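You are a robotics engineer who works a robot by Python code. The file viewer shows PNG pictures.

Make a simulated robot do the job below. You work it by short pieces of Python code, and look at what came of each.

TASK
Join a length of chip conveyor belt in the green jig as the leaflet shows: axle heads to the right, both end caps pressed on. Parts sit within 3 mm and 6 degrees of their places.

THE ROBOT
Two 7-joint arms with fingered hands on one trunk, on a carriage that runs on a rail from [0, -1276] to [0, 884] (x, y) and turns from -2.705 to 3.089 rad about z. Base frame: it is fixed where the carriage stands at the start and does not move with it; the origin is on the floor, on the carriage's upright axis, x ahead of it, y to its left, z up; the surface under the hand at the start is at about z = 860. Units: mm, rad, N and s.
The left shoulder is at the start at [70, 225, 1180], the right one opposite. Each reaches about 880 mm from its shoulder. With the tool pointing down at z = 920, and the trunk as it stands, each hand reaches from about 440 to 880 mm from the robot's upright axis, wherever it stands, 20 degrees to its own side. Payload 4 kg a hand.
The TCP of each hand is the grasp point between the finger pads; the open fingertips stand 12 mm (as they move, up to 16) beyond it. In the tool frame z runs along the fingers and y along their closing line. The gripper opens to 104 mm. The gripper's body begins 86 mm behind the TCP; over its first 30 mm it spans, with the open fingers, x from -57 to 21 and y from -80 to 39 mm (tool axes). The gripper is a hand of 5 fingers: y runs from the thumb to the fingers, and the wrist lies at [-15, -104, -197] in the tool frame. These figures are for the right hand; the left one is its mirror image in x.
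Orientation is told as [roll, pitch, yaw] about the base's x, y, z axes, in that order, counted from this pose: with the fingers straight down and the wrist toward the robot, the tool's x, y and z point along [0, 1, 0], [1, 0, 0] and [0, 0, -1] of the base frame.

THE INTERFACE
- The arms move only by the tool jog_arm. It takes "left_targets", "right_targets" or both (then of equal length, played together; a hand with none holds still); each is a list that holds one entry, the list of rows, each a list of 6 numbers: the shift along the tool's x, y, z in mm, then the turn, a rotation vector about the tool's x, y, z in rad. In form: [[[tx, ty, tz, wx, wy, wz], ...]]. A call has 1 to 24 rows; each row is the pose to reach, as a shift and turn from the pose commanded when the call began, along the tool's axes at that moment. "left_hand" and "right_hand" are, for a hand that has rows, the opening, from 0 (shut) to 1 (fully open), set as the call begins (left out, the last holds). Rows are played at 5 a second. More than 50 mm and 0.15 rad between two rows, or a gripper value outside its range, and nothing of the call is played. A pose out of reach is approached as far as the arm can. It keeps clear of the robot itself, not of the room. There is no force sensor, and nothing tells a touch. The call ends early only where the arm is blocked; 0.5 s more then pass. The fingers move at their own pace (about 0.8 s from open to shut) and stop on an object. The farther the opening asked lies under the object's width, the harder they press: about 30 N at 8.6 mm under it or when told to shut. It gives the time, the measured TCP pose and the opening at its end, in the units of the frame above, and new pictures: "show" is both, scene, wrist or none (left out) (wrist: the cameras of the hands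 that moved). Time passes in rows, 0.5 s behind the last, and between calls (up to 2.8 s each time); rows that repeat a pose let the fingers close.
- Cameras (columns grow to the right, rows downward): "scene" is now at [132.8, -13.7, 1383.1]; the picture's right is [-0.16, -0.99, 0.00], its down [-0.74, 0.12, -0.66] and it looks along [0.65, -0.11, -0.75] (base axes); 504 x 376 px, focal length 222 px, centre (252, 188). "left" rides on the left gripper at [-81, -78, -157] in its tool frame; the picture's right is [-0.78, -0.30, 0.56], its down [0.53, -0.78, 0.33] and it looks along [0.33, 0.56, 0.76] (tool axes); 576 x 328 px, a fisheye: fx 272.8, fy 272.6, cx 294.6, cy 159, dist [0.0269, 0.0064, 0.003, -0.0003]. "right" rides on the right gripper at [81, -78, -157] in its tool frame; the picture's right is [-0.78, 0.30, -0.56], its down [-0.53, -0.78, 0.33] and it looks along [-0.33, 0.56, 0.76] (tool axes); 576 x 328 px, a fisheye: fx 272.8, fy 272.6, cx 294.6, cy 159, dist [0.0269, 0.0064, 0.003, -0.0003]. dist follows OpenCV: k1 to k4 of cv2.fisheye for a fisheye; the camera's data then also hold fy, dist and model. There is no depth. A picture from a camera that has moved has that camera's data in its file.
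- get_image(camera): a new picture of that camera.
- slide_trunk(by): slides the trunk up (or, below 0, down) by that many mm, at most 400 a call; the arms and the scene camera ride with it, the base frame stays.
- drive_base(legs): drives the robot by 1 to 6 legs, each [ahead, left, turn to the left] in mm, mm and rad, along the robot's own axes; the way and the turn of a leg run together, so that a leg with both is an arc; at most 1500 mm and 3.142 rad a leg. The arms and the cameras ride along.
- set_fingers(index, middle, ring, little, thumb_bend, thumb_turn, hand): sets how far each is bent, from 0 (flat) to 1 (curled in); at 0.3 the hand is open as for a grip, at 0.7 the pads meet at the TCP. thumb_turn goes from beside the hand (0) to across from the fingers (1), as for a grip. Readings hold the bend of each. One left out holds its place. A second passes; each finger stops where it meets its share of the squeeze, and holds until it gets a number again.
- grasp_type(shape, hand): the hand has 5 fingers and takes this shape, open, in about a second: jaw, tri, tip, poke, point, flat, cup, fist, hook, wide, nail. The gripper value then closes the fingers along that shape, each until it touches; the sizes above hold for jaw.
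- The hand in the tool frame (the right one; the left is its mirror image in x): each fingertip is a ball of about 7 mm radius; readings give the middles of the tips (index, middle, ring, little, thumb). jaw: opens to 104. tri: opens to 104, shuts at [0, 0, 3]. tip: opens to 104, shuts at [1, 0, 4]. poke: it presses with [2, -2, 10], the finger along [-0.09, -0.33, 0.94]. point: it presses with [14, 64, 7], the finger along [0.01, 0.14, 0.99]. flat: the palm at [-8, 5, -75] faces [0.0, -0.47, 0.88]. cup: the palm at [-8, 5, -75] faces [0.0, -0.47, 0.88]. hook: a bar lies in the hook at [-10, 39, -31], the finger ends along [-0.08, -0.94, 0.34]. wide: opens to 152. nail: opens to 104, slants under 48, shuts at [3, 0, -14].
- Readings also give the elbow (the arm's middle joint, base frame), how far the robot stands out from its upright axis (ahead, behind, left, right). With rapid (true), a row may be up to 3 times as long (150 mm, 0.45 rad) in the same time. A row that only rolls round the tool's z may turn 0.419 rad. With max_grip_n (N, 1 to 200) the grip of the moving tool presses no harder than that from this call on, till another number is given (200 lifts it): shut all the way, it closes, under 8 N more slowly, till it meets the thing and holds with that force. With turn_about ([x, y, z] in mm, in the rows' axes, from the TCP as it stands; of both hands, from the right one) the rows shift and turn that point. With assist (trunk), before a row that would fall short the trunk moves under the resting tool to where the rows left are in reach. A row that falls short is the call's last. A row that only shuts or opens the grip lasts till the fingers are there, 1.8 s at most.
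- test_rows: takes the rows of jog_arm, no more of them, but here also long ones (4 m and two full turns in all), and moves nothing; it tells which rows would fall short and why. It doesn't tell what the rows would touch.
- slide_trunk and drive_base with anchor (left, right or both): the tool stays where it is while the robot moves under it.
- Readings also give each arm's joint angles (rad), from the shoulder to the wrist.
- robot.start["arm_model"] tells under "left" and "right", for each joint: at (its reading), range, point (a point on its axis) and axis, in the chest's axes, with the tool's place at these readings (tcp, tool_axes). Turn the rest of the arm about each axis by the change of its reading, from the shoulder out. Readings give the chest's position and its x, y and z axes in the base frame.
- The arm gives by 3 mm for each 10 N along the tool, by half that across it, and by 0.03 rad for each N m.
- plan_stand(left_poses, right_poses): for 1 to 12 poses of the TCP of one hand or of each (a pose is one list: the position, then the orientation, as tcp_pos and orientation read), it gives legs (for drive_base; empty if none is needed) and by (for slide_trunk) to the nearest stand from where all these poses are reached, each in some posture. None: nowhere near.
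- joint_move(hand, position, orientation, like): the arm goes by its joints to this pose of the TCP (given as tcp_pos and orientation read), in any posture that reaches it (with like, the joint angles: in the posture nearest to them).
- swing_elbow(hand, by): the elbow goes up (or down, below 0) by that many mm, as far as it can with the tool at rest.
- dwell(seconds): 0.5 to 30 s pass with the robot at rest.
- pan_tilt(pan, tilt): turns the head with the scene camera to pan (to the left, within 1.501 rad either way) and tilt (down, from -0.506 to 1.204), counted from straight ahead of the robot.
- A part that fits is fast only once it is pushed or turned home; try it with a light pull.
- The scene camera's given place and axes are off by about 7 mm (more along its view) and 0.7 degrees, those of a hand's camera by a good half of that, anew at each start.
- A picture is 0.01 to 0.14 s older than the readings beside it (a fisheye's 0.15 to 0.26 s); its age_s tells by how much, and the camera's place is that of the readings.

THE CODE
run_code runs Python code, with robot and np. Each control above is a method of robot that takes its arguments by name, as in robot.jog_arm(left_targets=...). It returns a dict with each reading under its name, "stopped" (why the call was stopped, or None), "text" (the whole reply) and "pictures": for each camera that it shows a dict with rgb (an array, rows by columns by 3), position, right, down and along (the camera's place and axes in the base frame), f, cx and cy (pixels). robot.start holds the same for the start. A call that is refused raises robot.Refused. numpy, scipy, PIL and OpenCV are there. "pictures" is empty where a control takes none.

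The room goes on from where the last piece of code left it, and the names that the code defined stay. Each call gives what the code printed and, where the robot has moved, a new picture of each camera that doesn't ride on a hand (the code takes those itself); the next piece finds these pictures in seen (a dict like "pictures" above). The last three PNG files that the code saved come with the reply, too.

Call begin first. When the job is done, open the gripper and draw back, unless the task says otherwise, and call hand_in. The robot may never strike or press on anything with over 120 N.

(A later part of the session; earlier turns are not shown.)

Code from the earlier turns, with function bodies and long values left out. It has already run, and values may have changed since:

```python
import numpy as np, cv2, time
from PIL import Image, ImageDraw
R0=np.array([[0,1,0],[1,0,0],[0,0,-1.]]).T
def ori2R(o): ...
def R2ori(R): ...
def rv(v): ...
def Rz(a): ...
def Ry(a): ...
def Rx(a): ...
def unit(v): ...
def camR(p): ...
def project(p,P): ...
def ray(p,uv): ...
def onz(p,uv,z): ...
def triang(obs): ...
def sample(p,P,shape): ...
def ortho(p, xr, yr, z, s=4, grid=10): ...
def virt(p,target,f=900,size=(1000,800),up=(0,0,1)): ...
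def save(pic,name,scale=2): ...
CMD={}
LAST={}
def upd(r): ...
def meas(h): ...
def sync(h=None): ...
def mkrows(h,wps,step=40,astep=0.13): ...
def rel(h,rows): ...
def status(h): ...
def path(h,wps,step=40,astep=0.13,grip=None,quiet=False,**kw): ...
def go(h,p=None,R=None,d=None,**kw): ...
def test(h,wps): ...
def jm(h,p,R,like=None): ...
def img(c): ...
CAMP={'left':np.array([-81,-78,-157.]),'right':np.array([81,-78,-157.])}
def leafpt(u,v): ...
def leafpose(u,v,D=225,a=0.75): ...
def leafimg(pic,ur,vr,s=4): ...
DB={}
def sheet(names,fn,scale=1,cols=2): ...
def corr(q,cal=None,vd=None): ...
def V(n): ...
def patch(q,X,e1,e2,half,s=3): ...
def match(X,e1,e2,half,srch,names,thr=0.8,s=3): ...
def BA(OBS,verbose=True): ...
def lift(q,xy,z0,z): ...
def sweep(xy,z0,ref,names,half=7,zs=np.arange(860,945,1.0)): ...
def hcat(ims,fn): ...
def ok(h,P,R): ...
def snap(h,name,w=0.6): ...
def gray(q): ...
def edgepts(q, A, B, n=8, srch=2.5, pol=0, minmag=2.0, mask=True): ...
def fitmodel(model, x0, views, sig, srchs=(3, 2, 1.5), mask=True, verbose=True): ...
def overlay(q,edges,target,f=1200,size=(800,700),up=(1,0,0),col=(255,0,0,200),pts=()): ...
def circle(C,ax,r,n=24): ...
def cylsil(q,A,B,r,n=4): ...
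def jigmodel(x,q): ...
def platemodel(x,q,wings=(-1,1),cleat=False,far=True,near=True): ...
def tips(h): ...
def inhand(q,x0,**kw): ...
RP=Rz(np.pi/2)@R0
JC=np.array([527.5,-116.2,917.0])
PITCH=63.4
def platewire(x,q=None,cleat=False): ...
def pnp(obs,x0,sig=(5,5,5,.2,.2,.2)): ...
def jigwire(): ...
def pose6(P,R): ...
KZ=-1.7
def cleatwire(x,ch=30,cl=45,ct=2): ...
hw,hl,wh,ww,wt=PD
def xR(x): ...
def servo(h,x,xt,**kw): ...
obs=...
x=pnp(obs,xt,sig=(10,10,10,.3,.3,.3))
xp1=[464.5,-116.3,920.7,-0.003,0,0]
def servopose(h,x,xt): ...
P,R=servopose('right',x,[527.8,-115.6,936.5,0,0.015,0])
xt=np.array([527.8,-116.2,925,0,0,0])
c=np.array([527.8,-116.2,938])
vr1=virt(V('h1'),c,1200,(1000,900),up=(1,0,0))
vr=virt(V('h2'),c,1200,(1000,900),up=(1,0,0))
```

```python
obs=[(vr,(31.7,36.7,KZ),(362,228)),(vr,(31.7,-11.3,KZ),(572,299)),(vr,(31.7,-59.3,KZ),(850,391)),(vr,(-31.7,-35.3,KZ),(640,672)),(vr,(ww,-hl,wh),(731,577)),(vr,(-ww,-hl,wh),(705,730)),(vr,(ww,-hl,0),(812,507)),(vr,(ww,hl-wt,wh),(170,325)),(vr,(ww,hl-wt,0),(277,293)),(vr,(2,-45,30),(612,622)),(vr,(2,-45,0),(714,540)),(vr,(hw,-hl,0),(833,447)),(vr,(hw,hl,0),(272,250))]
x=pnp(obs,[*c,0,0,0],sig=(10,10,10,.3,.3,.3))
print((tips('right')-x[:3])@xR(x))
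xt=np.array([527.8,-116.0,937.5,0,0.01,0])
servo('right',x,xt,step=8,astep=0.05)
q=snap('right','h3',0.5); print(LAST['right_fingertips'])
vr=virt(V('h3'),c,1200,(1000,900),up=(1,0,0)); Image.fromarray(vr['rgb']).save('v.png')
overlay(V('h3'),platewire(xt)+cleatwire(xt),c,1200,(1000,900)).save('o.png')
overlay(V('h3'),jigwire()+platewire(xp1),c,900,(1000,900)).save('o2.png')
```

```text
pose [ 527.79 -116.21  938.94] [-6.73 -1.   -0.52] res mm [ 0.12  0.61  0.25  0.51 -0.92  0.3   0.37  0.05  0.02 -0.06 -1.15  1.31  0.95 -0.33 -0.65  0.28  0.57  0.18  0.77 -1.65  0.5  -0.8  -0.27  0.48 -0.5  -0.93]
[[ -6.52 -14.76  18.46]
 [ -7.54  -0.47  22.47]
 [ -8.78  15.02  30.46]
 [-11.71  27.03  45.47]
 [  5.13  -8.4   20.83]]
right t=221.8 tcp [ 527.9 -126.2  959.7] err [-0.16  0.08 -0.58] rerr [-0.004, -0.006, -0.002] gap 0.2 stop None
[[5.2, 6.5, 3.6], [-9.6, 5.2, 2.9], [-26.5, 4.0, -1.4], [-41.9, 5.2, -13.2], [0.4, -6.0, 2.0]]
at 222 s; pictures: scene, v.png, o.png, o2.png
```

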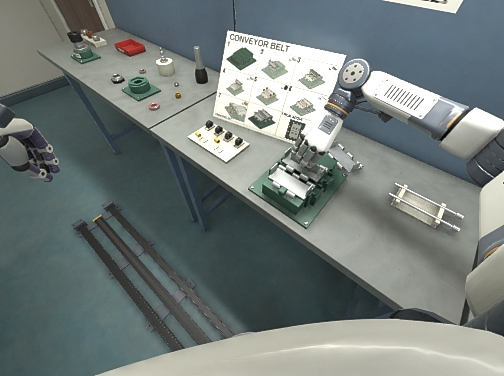

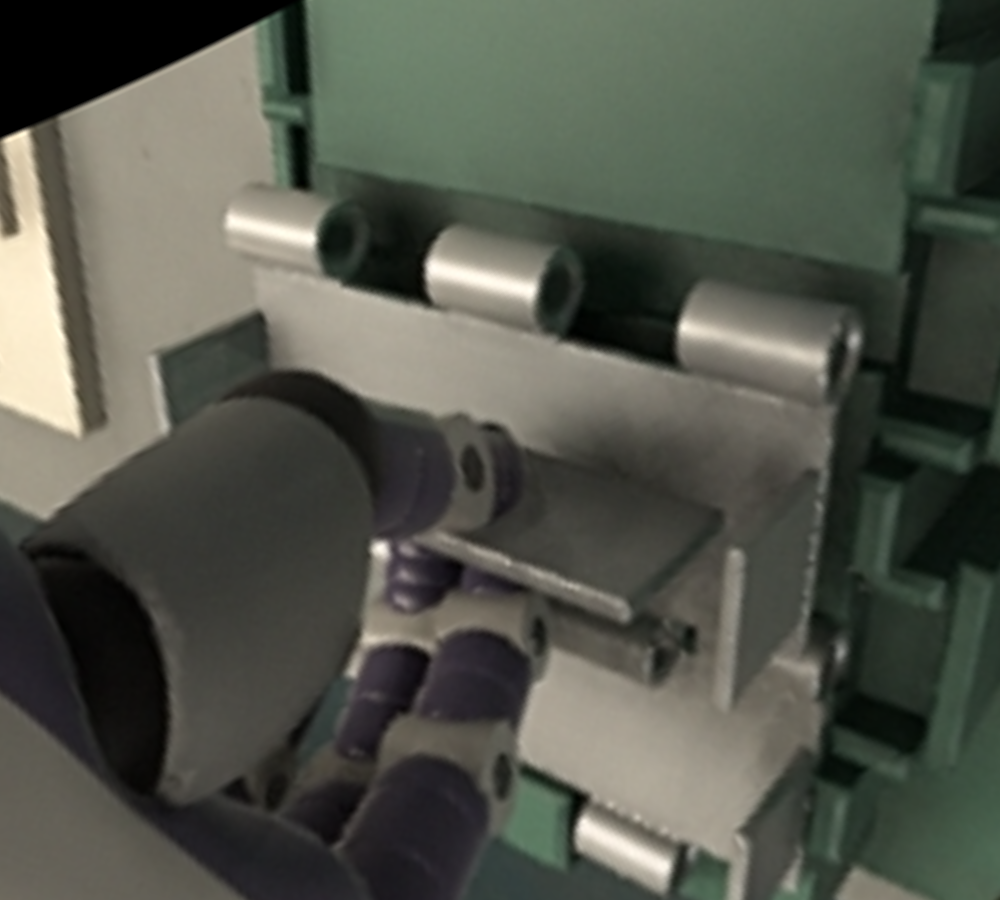

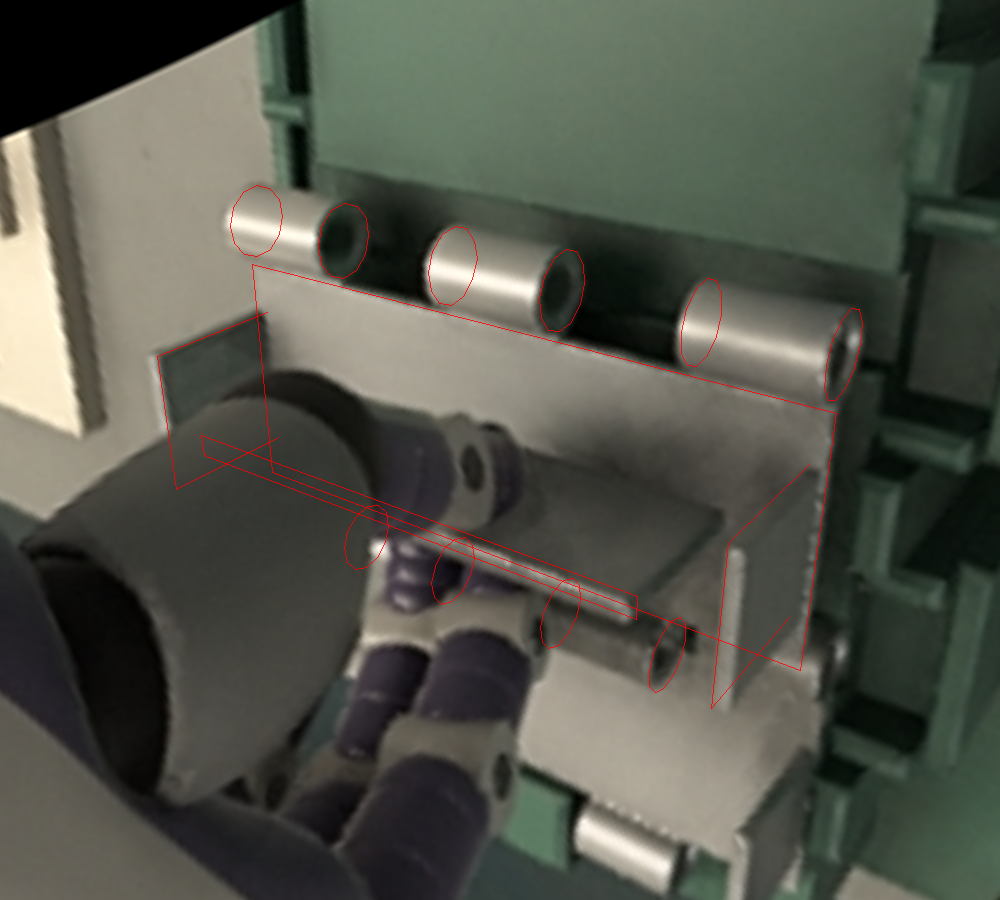

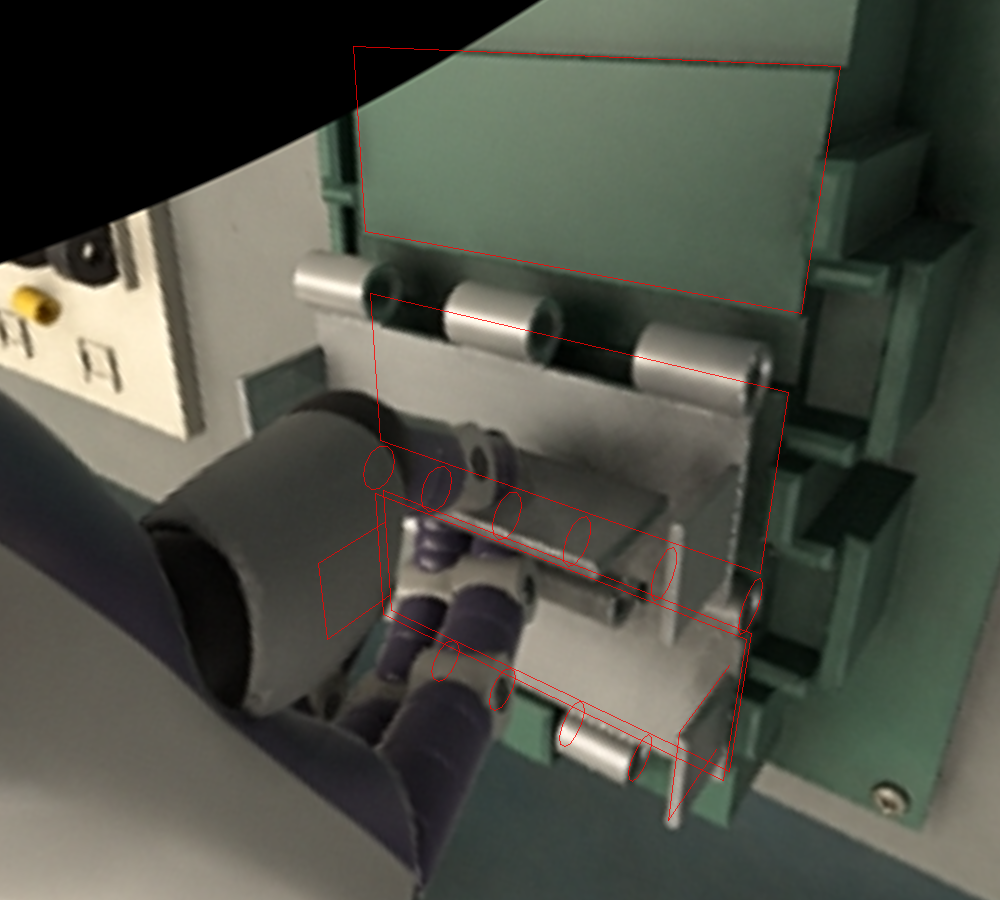

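```python
go('right',d=[0,0,-11],step=3)
q=snap('right','h4',0.5); status('right')
xt=np.array([527.8,-116.1,926.5,0,0,0])
overlay(V('h4'),platewire(xt)+cleatwire(xt),xt[:3],1200,(1000,900)).save('o.png')
```

```text
right t=223.6 tcp [ 529.  -126.4  949.1] err [ 0.94 -0.12 -0.18] rerr [-0.004, -0.006, -0.004] gap 0.4 stop None
right t=224.1 tcp [ 529.2 -126.5  949. ] err [ 1.14 -0.22 -0.28] rerr [-0.002, -0.006, -0.004] gap 0.4 stop None
at 224 s; pictures: scene, o.png
```

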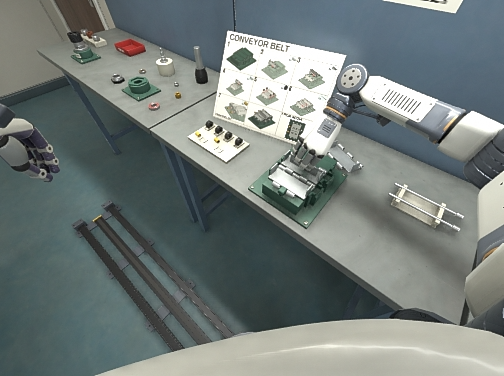

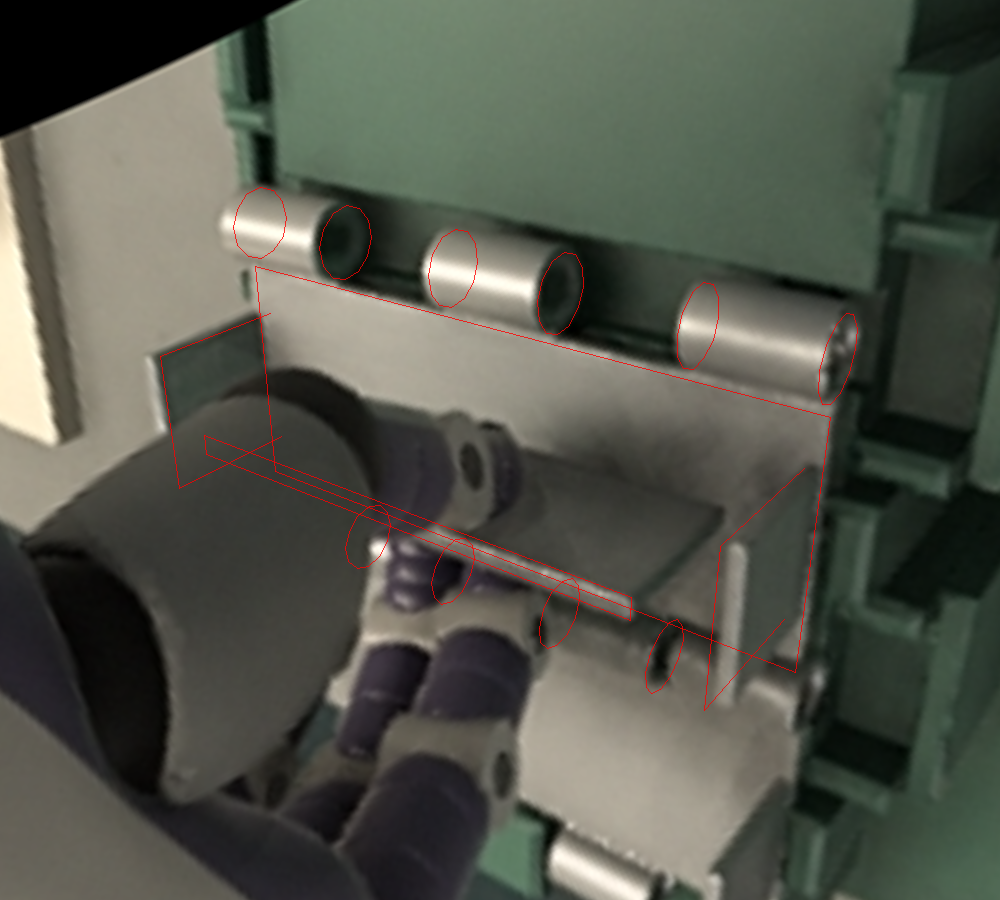

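```python
go('right',d=[-0.5,0,-8],step=2)
q=snap('right','h4',0.5); status('right')
xt=np.array([527.8,-116.2,920.7,0,0,0])
overlay(V('h4'),platewire(xt)+cleatwire(xt),xt[:3],1200,(1000,900)).save('o.png')
```

```text
right t=225.2 tcp [ 527.7 -127.3  944.8] err [ 0.14 -1.02  3.52] rerr [0.003, -0.006, -0.003] gap 0.5 stop None
right t=225.7 tcp [ 527.7 -127.3  944.8] err [ 0.14 -1.02  3.52] rerr [0.003, -0.006, -0.003] gap 0.5 stop None
at 226 s; pictures: scene, o.png
```

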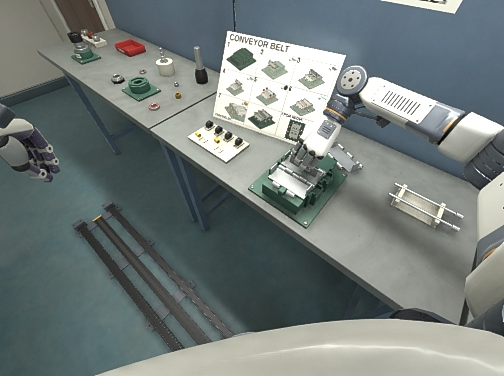

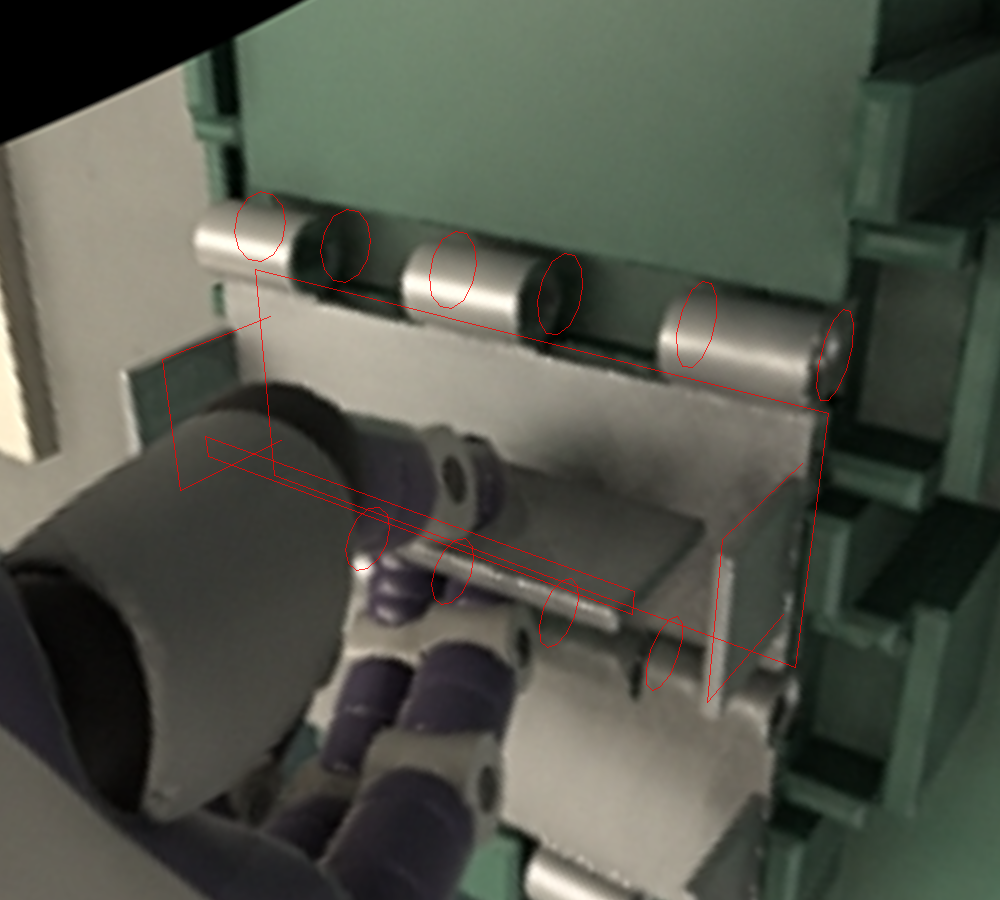

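```python
vr=virt(V('h4'),xt[:3],1200,(1000,900),up=(1,0,0)); Image.fromarray(vr['rgb']).save('v.png')
overlay(V('h4'),jigwire()+platewire(xp1),xt[:3],900,(1000,900)).save('o2.png')
q=DB['h4']; print(q['position'],q['tcp'][0]+q['tcp'][1]@CAMP['right'], q['cmd'][0]+q['cmd'][1]@CAMP['right'])
q=DB['h3']; print(q['position'],q['tcp'][0]+q['tcp'][1]@CAMP['right'], q['cmd'][0]+q['cmd'][1]@CAMP['right'])
```

```text
[ 625.5 -228.8 1079.1] [ 626.04 -229.12 1076.16] [ 626.98 -227.37 1072.39]
[ 625.7 -227.7 1091.7] [ 626.13 -227.27 1091.7 ] [ 627.48 -227.37 1091.39]
at 226 s; pictures: v.png, o2.png
```

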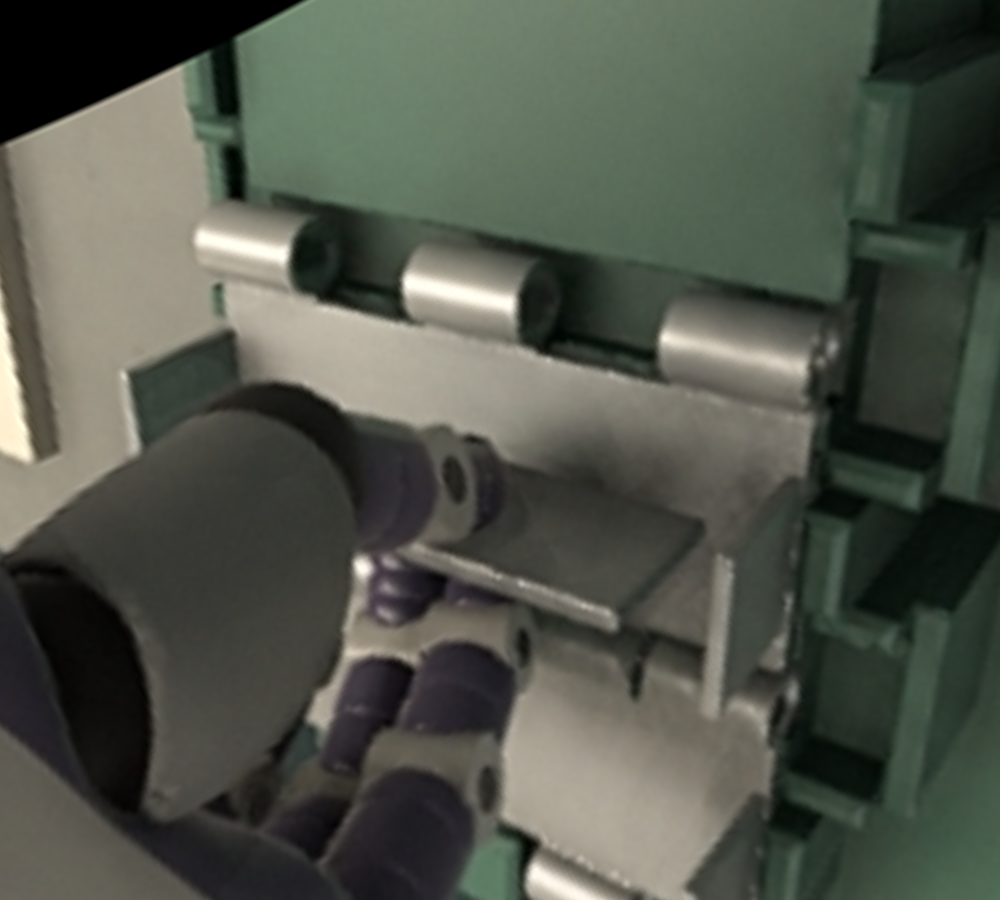

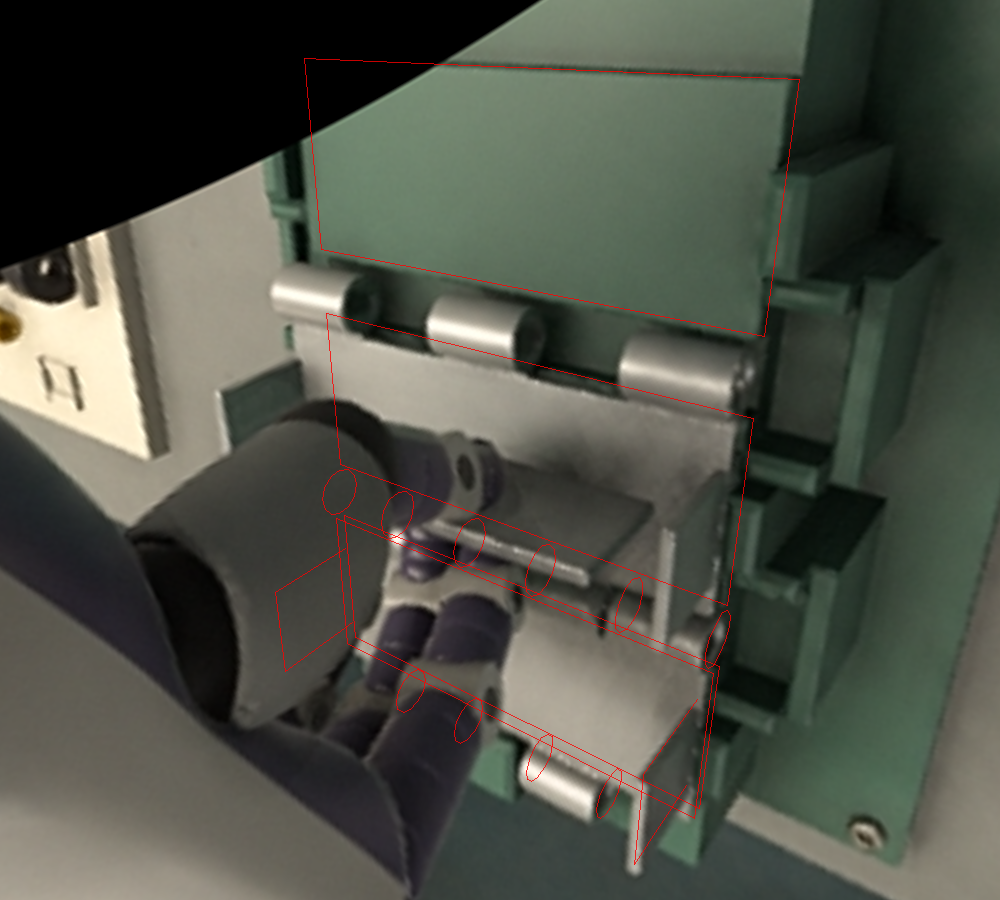

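```python
pc,Rc=CMD['right']
path('right',[(pc+[0,0,2],Rc),(pc+[0,-1.0,2],Rc),(pc+[0,-2.0,1.5],Rc),(pc+[0,-2.0,0],Rc)])
q=snap('right','h5',0.5); status('right')
print(q['position'],q['tcp'][0]+q['tcp'][1]@CAMP['right'], q['cmd'][0]+q['cmd'][1]@CAMP['right'])
overlay(V('h5'),platewire(xt)+cleatwire(xt)+jigwire()[8:],xt[:3],1200,(1000,900)).save('o.png')
```

```text
right t=226.9 tcp [ 528.3 -126.7  944.3] err [0.74 1.58 3.02] rerr [0.001, -0.004, -0.005] gap 0.4 stop None
right t=227.4 tcp [ 528.3 -126.7  944.3] err [0.74 1.58 3.02] rerr [0.001, -0.004, -0.003] gap 0.4 stop None
[ 625.2 -229.4 1076.9] [ 626.86 -228.21 1075.74] [ 626.98 -229.37 1072.39]
at 227 s; pictures: scene, o.png
```

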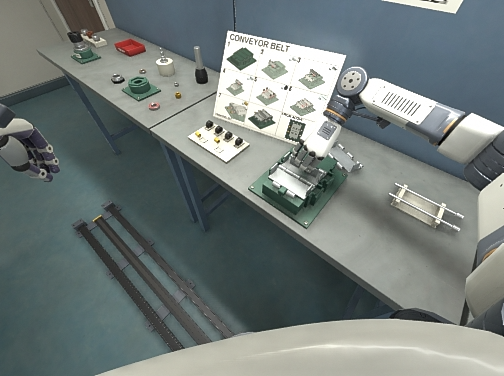

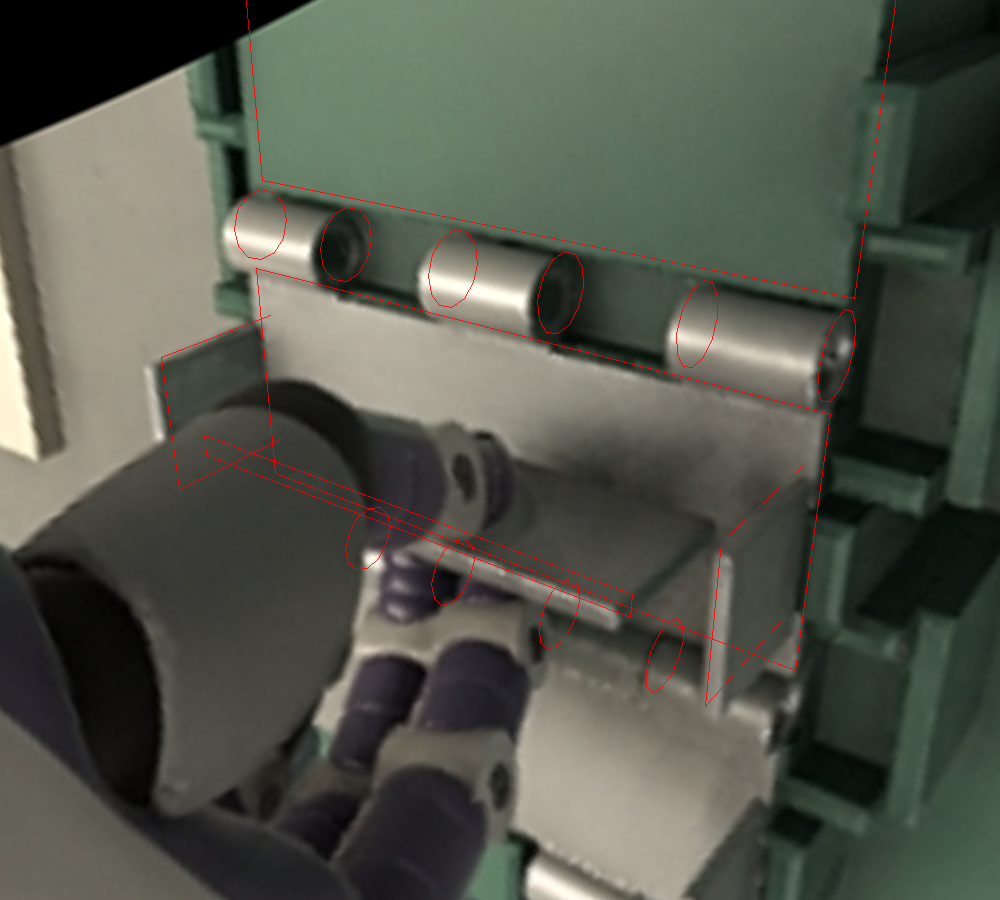

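```python
go('right',d=[0.3,1,2.5],quiet=True)
pc,Rc=CMD['right']; path('right',[(pc,Rc)]*3,grip=0.2,quiet=True)
go('right',d=[0,0,50],step=10,quiet=True)
go('right',[600,-150,1000],Rz(np.pi/2)@R0,quiet=True); snap('right','i1')
go('right',[530,-210,985],Rz(0.3)@R0,quiet=True); snap('right','i2')
xp2=fitmodel(platemodel,xt,[V('i1'),V('i2')],[3,3,3,.05,.05,.05],srchs=(2,1.5,1.2))
xp1=fitmodel(platemodel,xp1,[V('i1'),V('i2')],[3,3,3,.05,.05,.05],srchs=(2,1.5,1.2))
hcat([ortho(V(n),(420,620),(-200,-30),919,4.5,10) for n in ['i1','i2']],'o.png')
```

```text
fit [527.387, -116.17, 919.892, 0.01, 0.009, -0.004] 
 sd [0.076, 0.1, 0.196, 0.002, 0.003, 0.008] n 90 med px 0.19
fit [463.761, -115.553, 919.638, -0.001, 0.007, -0.011] 
 sd [0.065, 0.091, 0.186, 0.002, 0.003, 0.01] n 82 med px 0.16
at 237 s; pictures: scene, o.png
```

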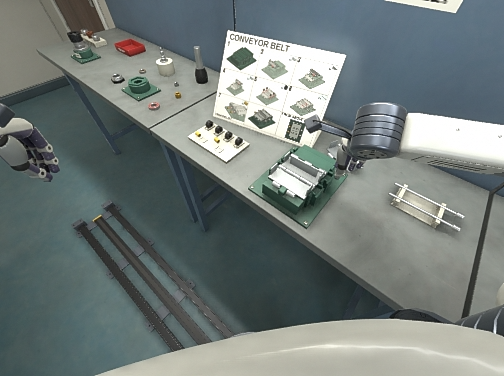

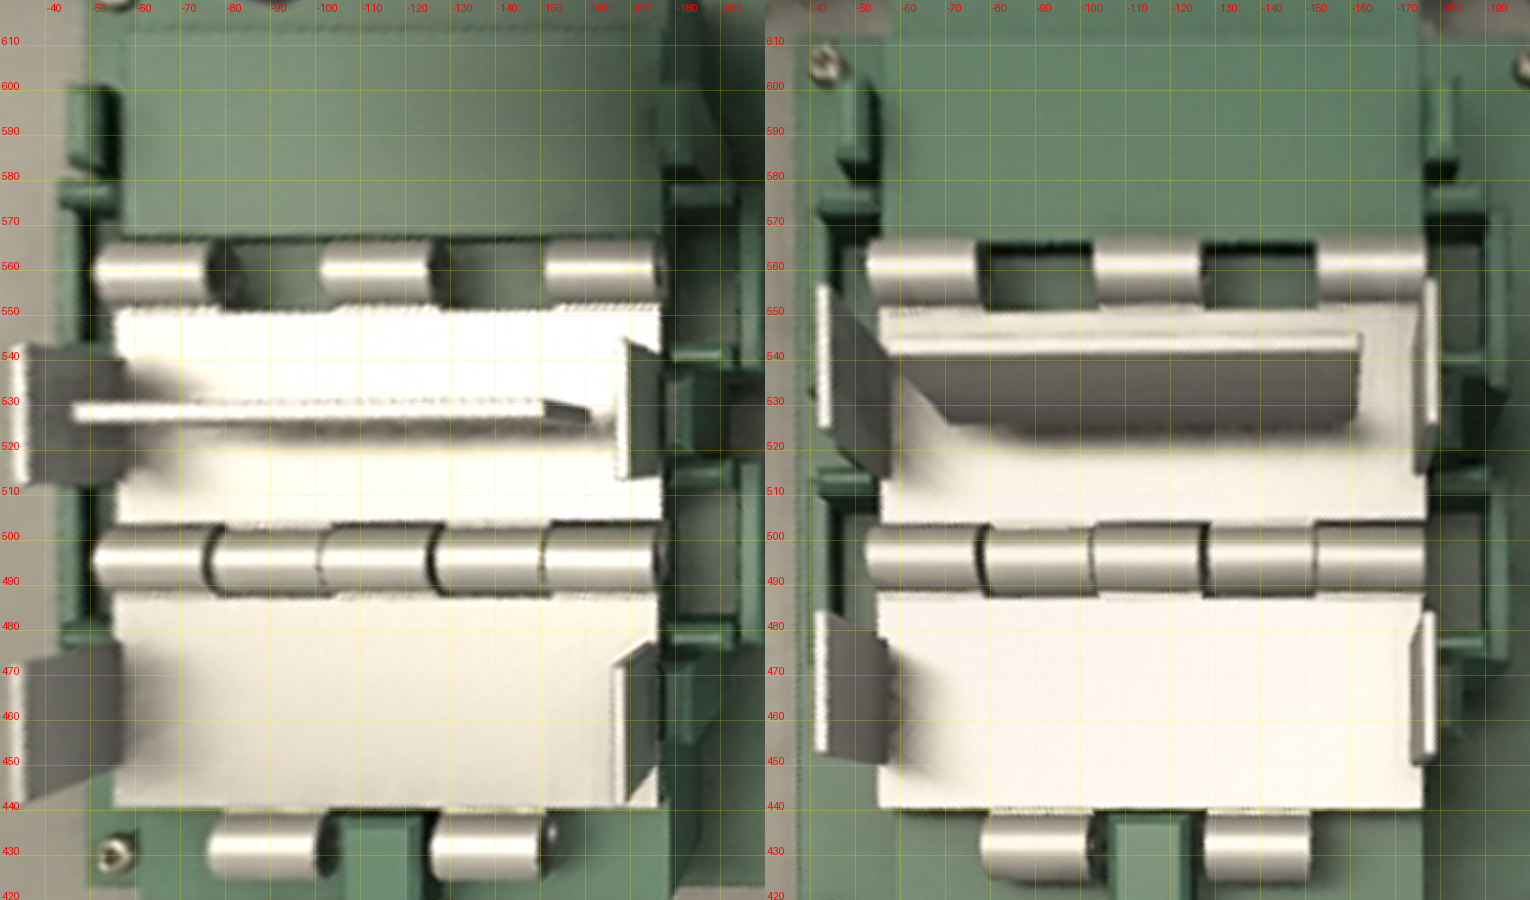

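```python
go('right',[710,-260,980],Rz(0.0)@R0,quiet=True); snap('right','B1')
upd(robot.grasp_type(shape='wide',hand='right'))
go('right',[760,-220,990],Rz(1.13)@R0,grip=0.9,quiet=True); snap('right','B2')
go('right',[715,-172,965],Rz(1.13)@R0,quiet=True); snap('right','B3'); print(LAST['right_joint angles'])
bv=[V(n) for n in ['B1','B2','B3']]
xb=fitmodel(platemodel,[714,-172.5,869,np.radians(-25),0,0],bv,[3,3,1,.05,.003,.003],srchs=(3,2,1.5,1.2),mask=False)
hcat([overlay(q,platewire(xb),xb[:3],900,(520,600)) for q in bv],'o.png')
save(DB['B3'],'right.png',2)
```

```text
[1.36, 1.253, -1.419, 1.546, 1.457, -0.878, 0.075]
fit [713.743, -173.517, 868.453, -0.438, 0.001, 0.001] 
 sd [0.094, 0.079, 0.241, 0.002, 0.002, 0.003] n 120 med px 0.24
at 245 s; pictures: scene, o.png, right.png
```

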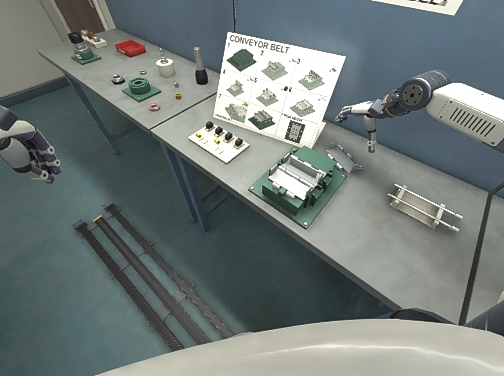

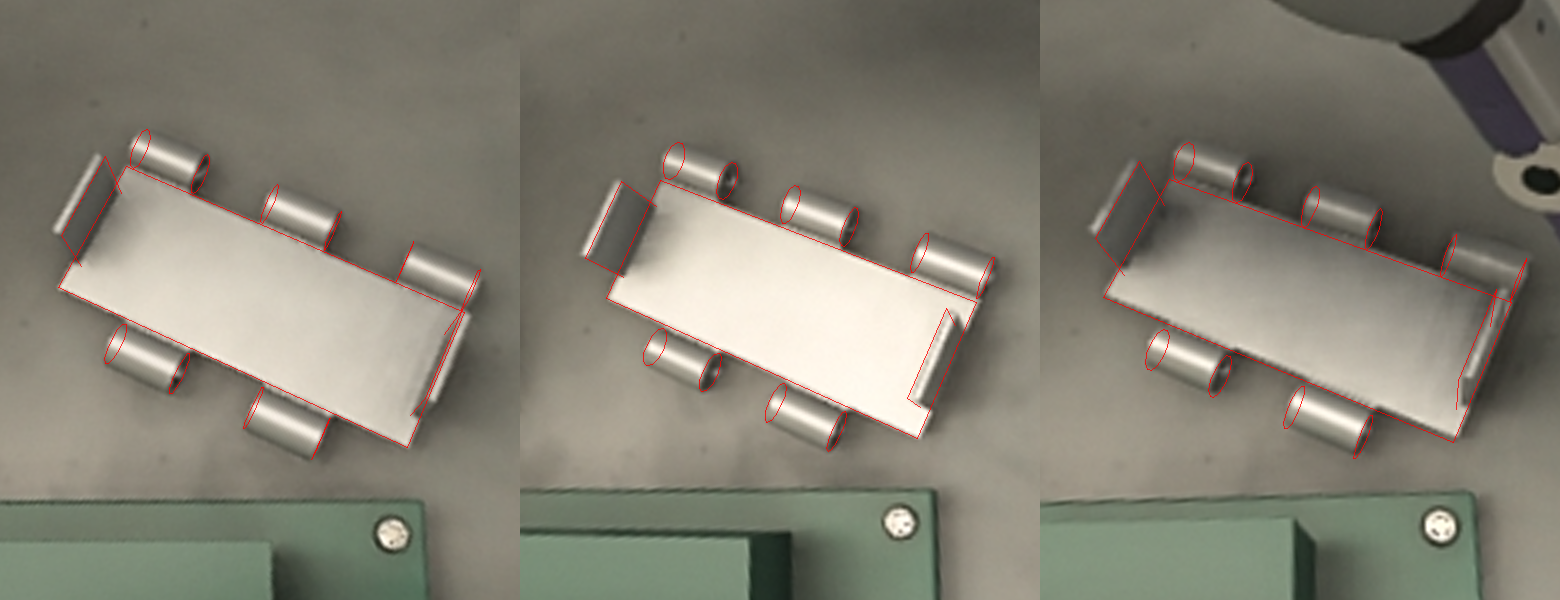

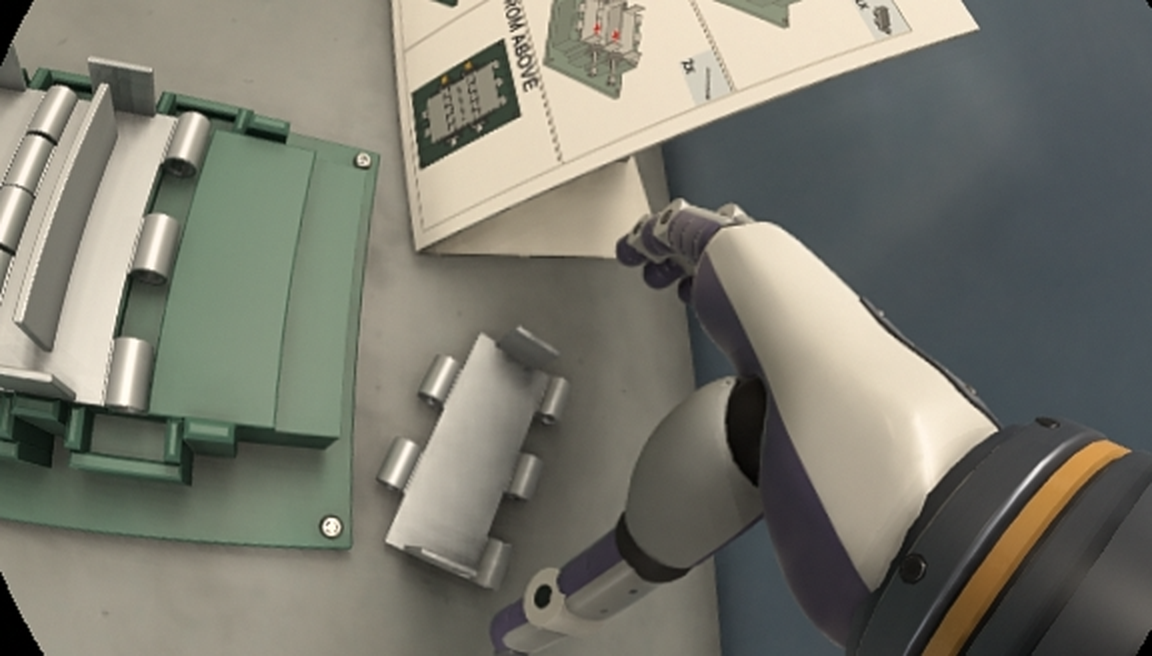

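```python
PB=np.array([713.7,-173.5,868.7]); yB=-0.438; RB_=Rz(yB+np.pi/2)@R0
GB=PB+RB_@[2.5,1,0]; GB[2]=883
go('right',GB+[0,0,35],RB_,quiet=True)
go('right',GB,RB_,step=8)
pc,Rc=CMD['right']
path('right',[(pc,Rc)]*2,grip=0.84,max_grip_n=20,quiet=True)
path('right',[(pc,Rc)]*5,grip=0.68)
print(LAST['right_fingertips'])
snap('right','g',0.5)
go('right',d=[0,0,24],step=6,quiet=True)
snap('right','g2',0.5); status('right'); print(LAST['right_fingertips'])
xb=np.array([*PB,yB,0,0]); xb2=xb+[0,0,24,0,0,0]
hcat([overlay(V('g'),platewire(xb),PB,1000,(750,700)),overlay(V('g2'),platewire(xb2),xb2[:3],1000,(750,700))],'o.png')
```

```text
right t=247.7 tcp [ 711.3 -172.9  883.5] err [-0.56 -1.37  0.5 ] rerr [-0.002, -0.002, -0.005] gap 136.7 stop None
right t=250.4 tcp [ 711.1 -173.7  884.5] err [-0.76 -2.17  1.5 ] rerr [-0.002, -0.001, -0.008] gap 118.1 stop None
[[6.2, 67.6, -3.7], [-11.2, 67.1, -0.7], [-27.2, 61.2, -0.7], [-43.7, 58.0, -19.0], [0.3, -64.1, -0.9]]
right t=252.7 tcp [ 710.7 -171.9  905.8] err [-1.16 -0.37 -1.2 ] rerr [-0.002, -0.001, -0.006] gap 117.7 stop None
[[5.8, 67.5, -3.1], [-11.4, 67.6, -2.0], [-27.2, 61.2, -0.7], [-43.7, 58.0, -19.0], [0.1, -63.6, -1.6]]
at 253 s; pictures: scene, o.png
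```

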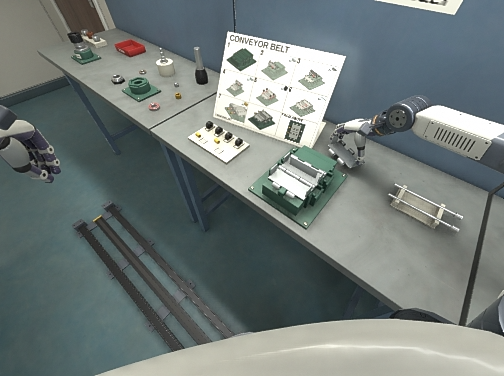

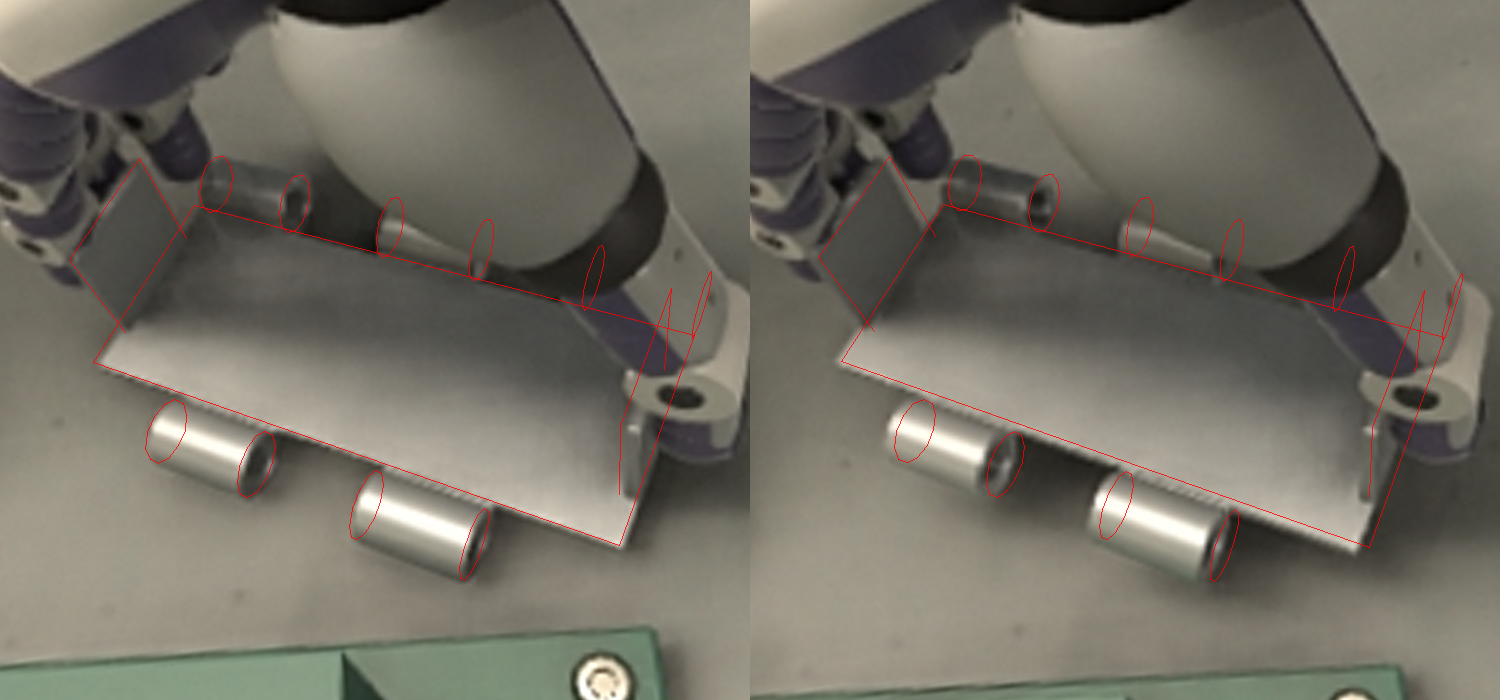

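```python
T3=JC+[PITCH,0,3.7]
G3=T3+RP@[2.5,-1,0]+[0,0,15]
path('right',[(CMD['right'][0]+[0,0,70],RB_),(G3+[0,0,42],RP)],step=25,astep=0.09,quiet=True)
go('right',G3+[0,0,23],RP,step=10)
q=snap('right','hr',0.5); print(LAST['right_fingertips'])
x=np.array([*(T3+[0,0,21]),0,0,0]); c=x[:3].copy()
vr=virt(V('hr'),c,1300,(1000,800),up=(1,0,0)); Image.fromarray(vr['rgb']).save('v.png')
overlay(V('hr'),platewire(x),c,1300,(1000,800)).save('o.png')
overlay(V('hr'),platewire(xp1)+platewire(xp2),c+[-50,0,-20],900,(1000,800)).save('o2.png')
```

```text
right t=256.4 tcp [ 588.3 -117.   958.6] err [-0.1  0.2 -0.1] rerr [-0.005, 0.002, -0.006] gap 116.8 stop None
[[5.8, 68.5, -2.2], [-10.4, 65.7, 0.1], [-27.2, 61.2, -0.7], [-43.7, 58.0, -19.0], [0.0, -64.7, -0.8]]
at 257 s; pictures: scene, v.png, o.png, o2.png
```

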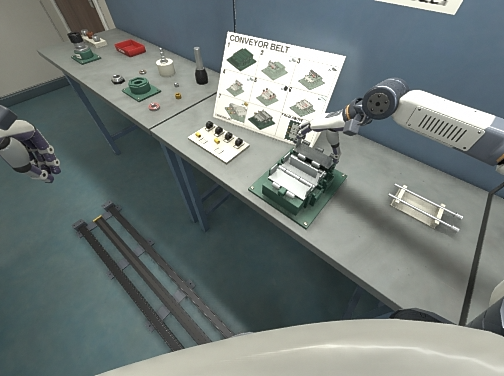

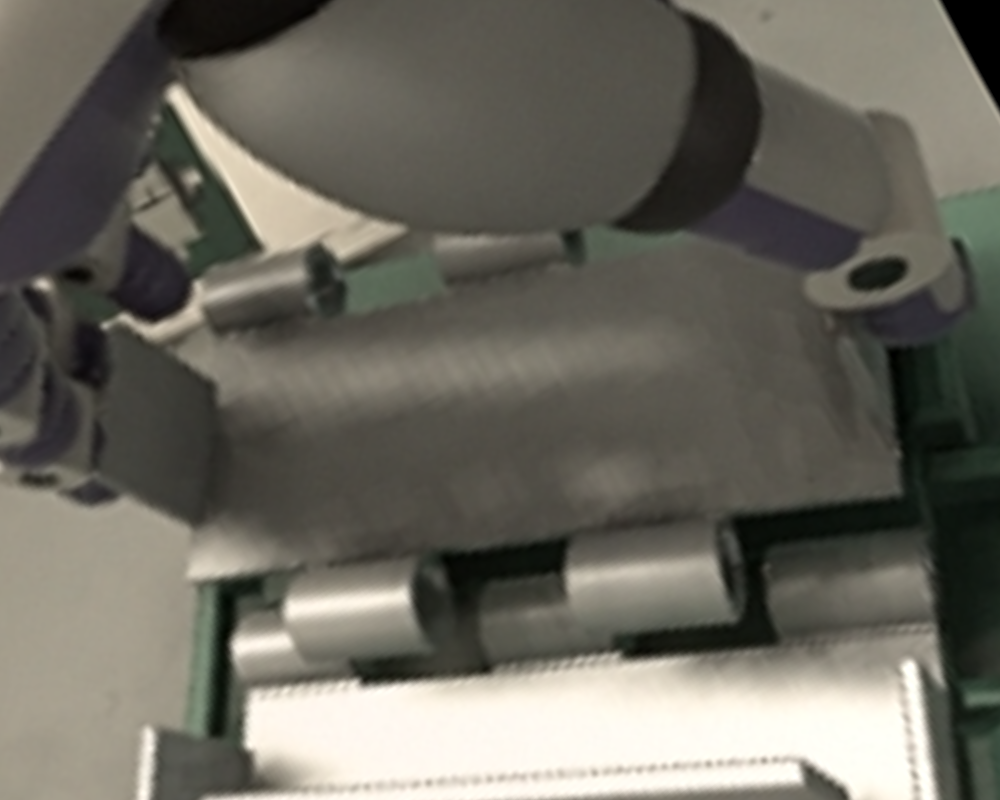

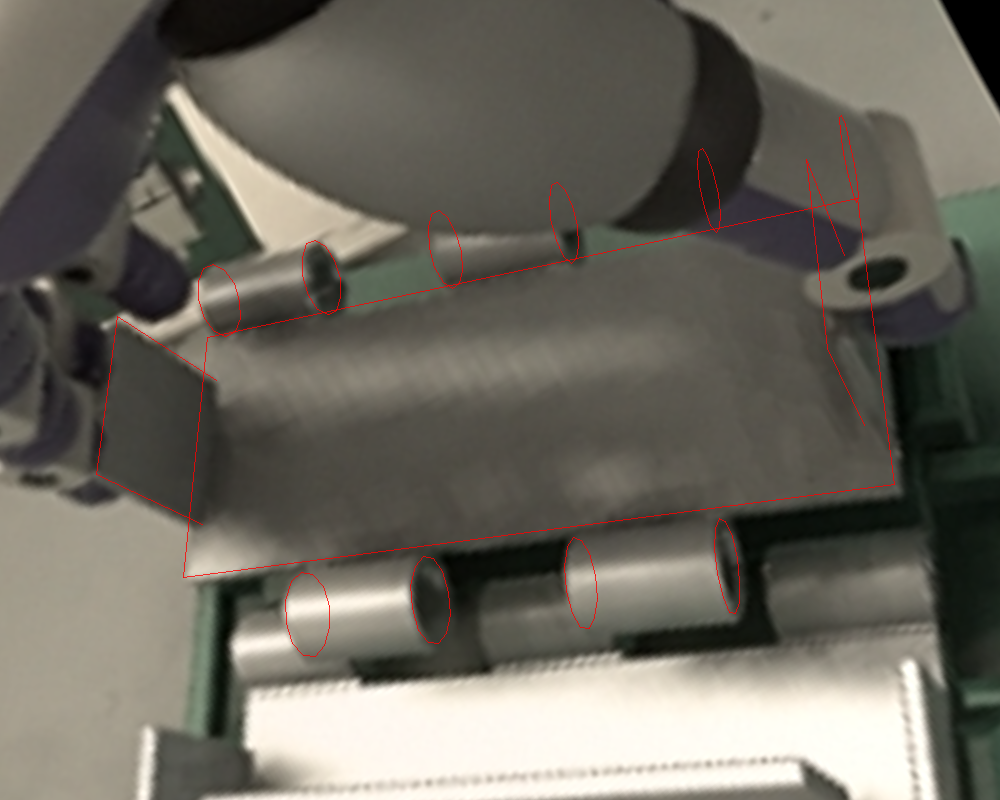

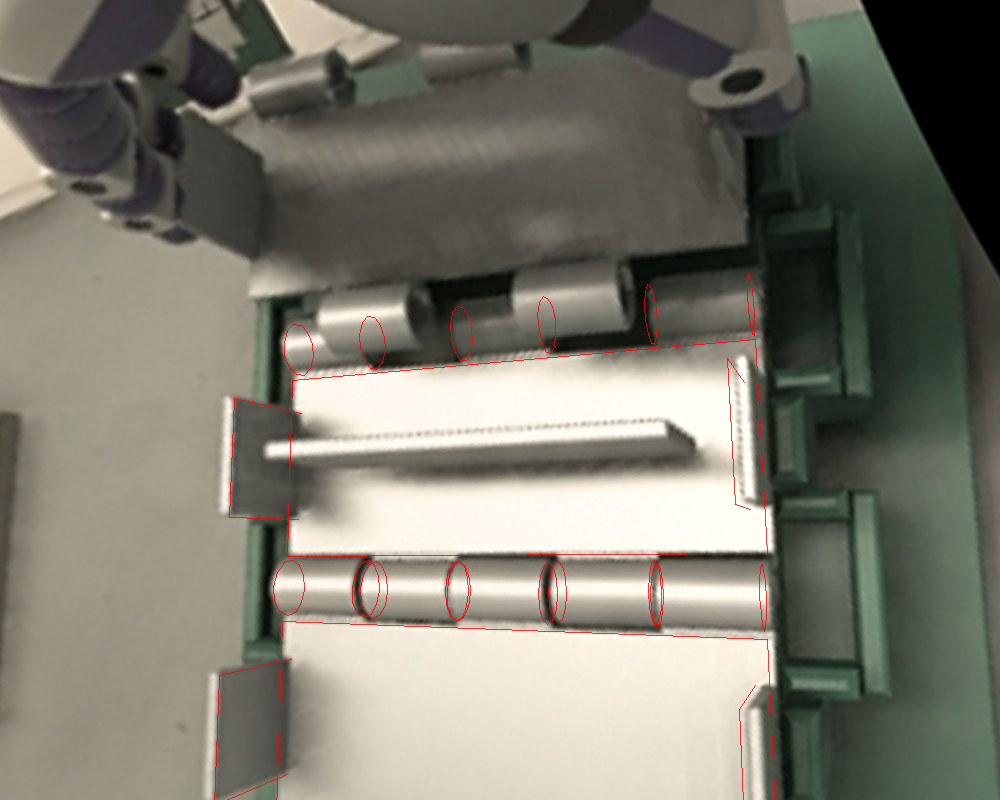

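```python
pc,Rc=CMD['right']; R=Rz(0.006)@Rc
path('right',[(pc+[0.5,0,-3],R),(pc+[0.5,0,-14],R)],step=3)
q=snap('right','hr',0.5); status('right')
x=np.array([*(T3+[0,0,7]),0,0,0]); c=x[:3].copy()
overlay(V('hr'),platewire(x)+platewire(xp2),c+[-15,0,0],1200,(1000,800)).save('o.png')
overlay(V('hr'),[],c+[-15,0,0],1200,(1000,800)).save('v.png')
```

```text
right t=258.5 tcp [ 588.6 -116.   944.9] err [-0.3  1.2  0.2] rerr [-0.005, 0.003, -0.003] gap 115.4 stop None
right t=259.0 tcp [ 588.3 -116.1  944.9] err [-0.6  1.1  0.2] rerr [-0.005, 0.003, -0.003] gap 115.4 stop None
at 259 s; pictures: scene, o.png, v.png
```

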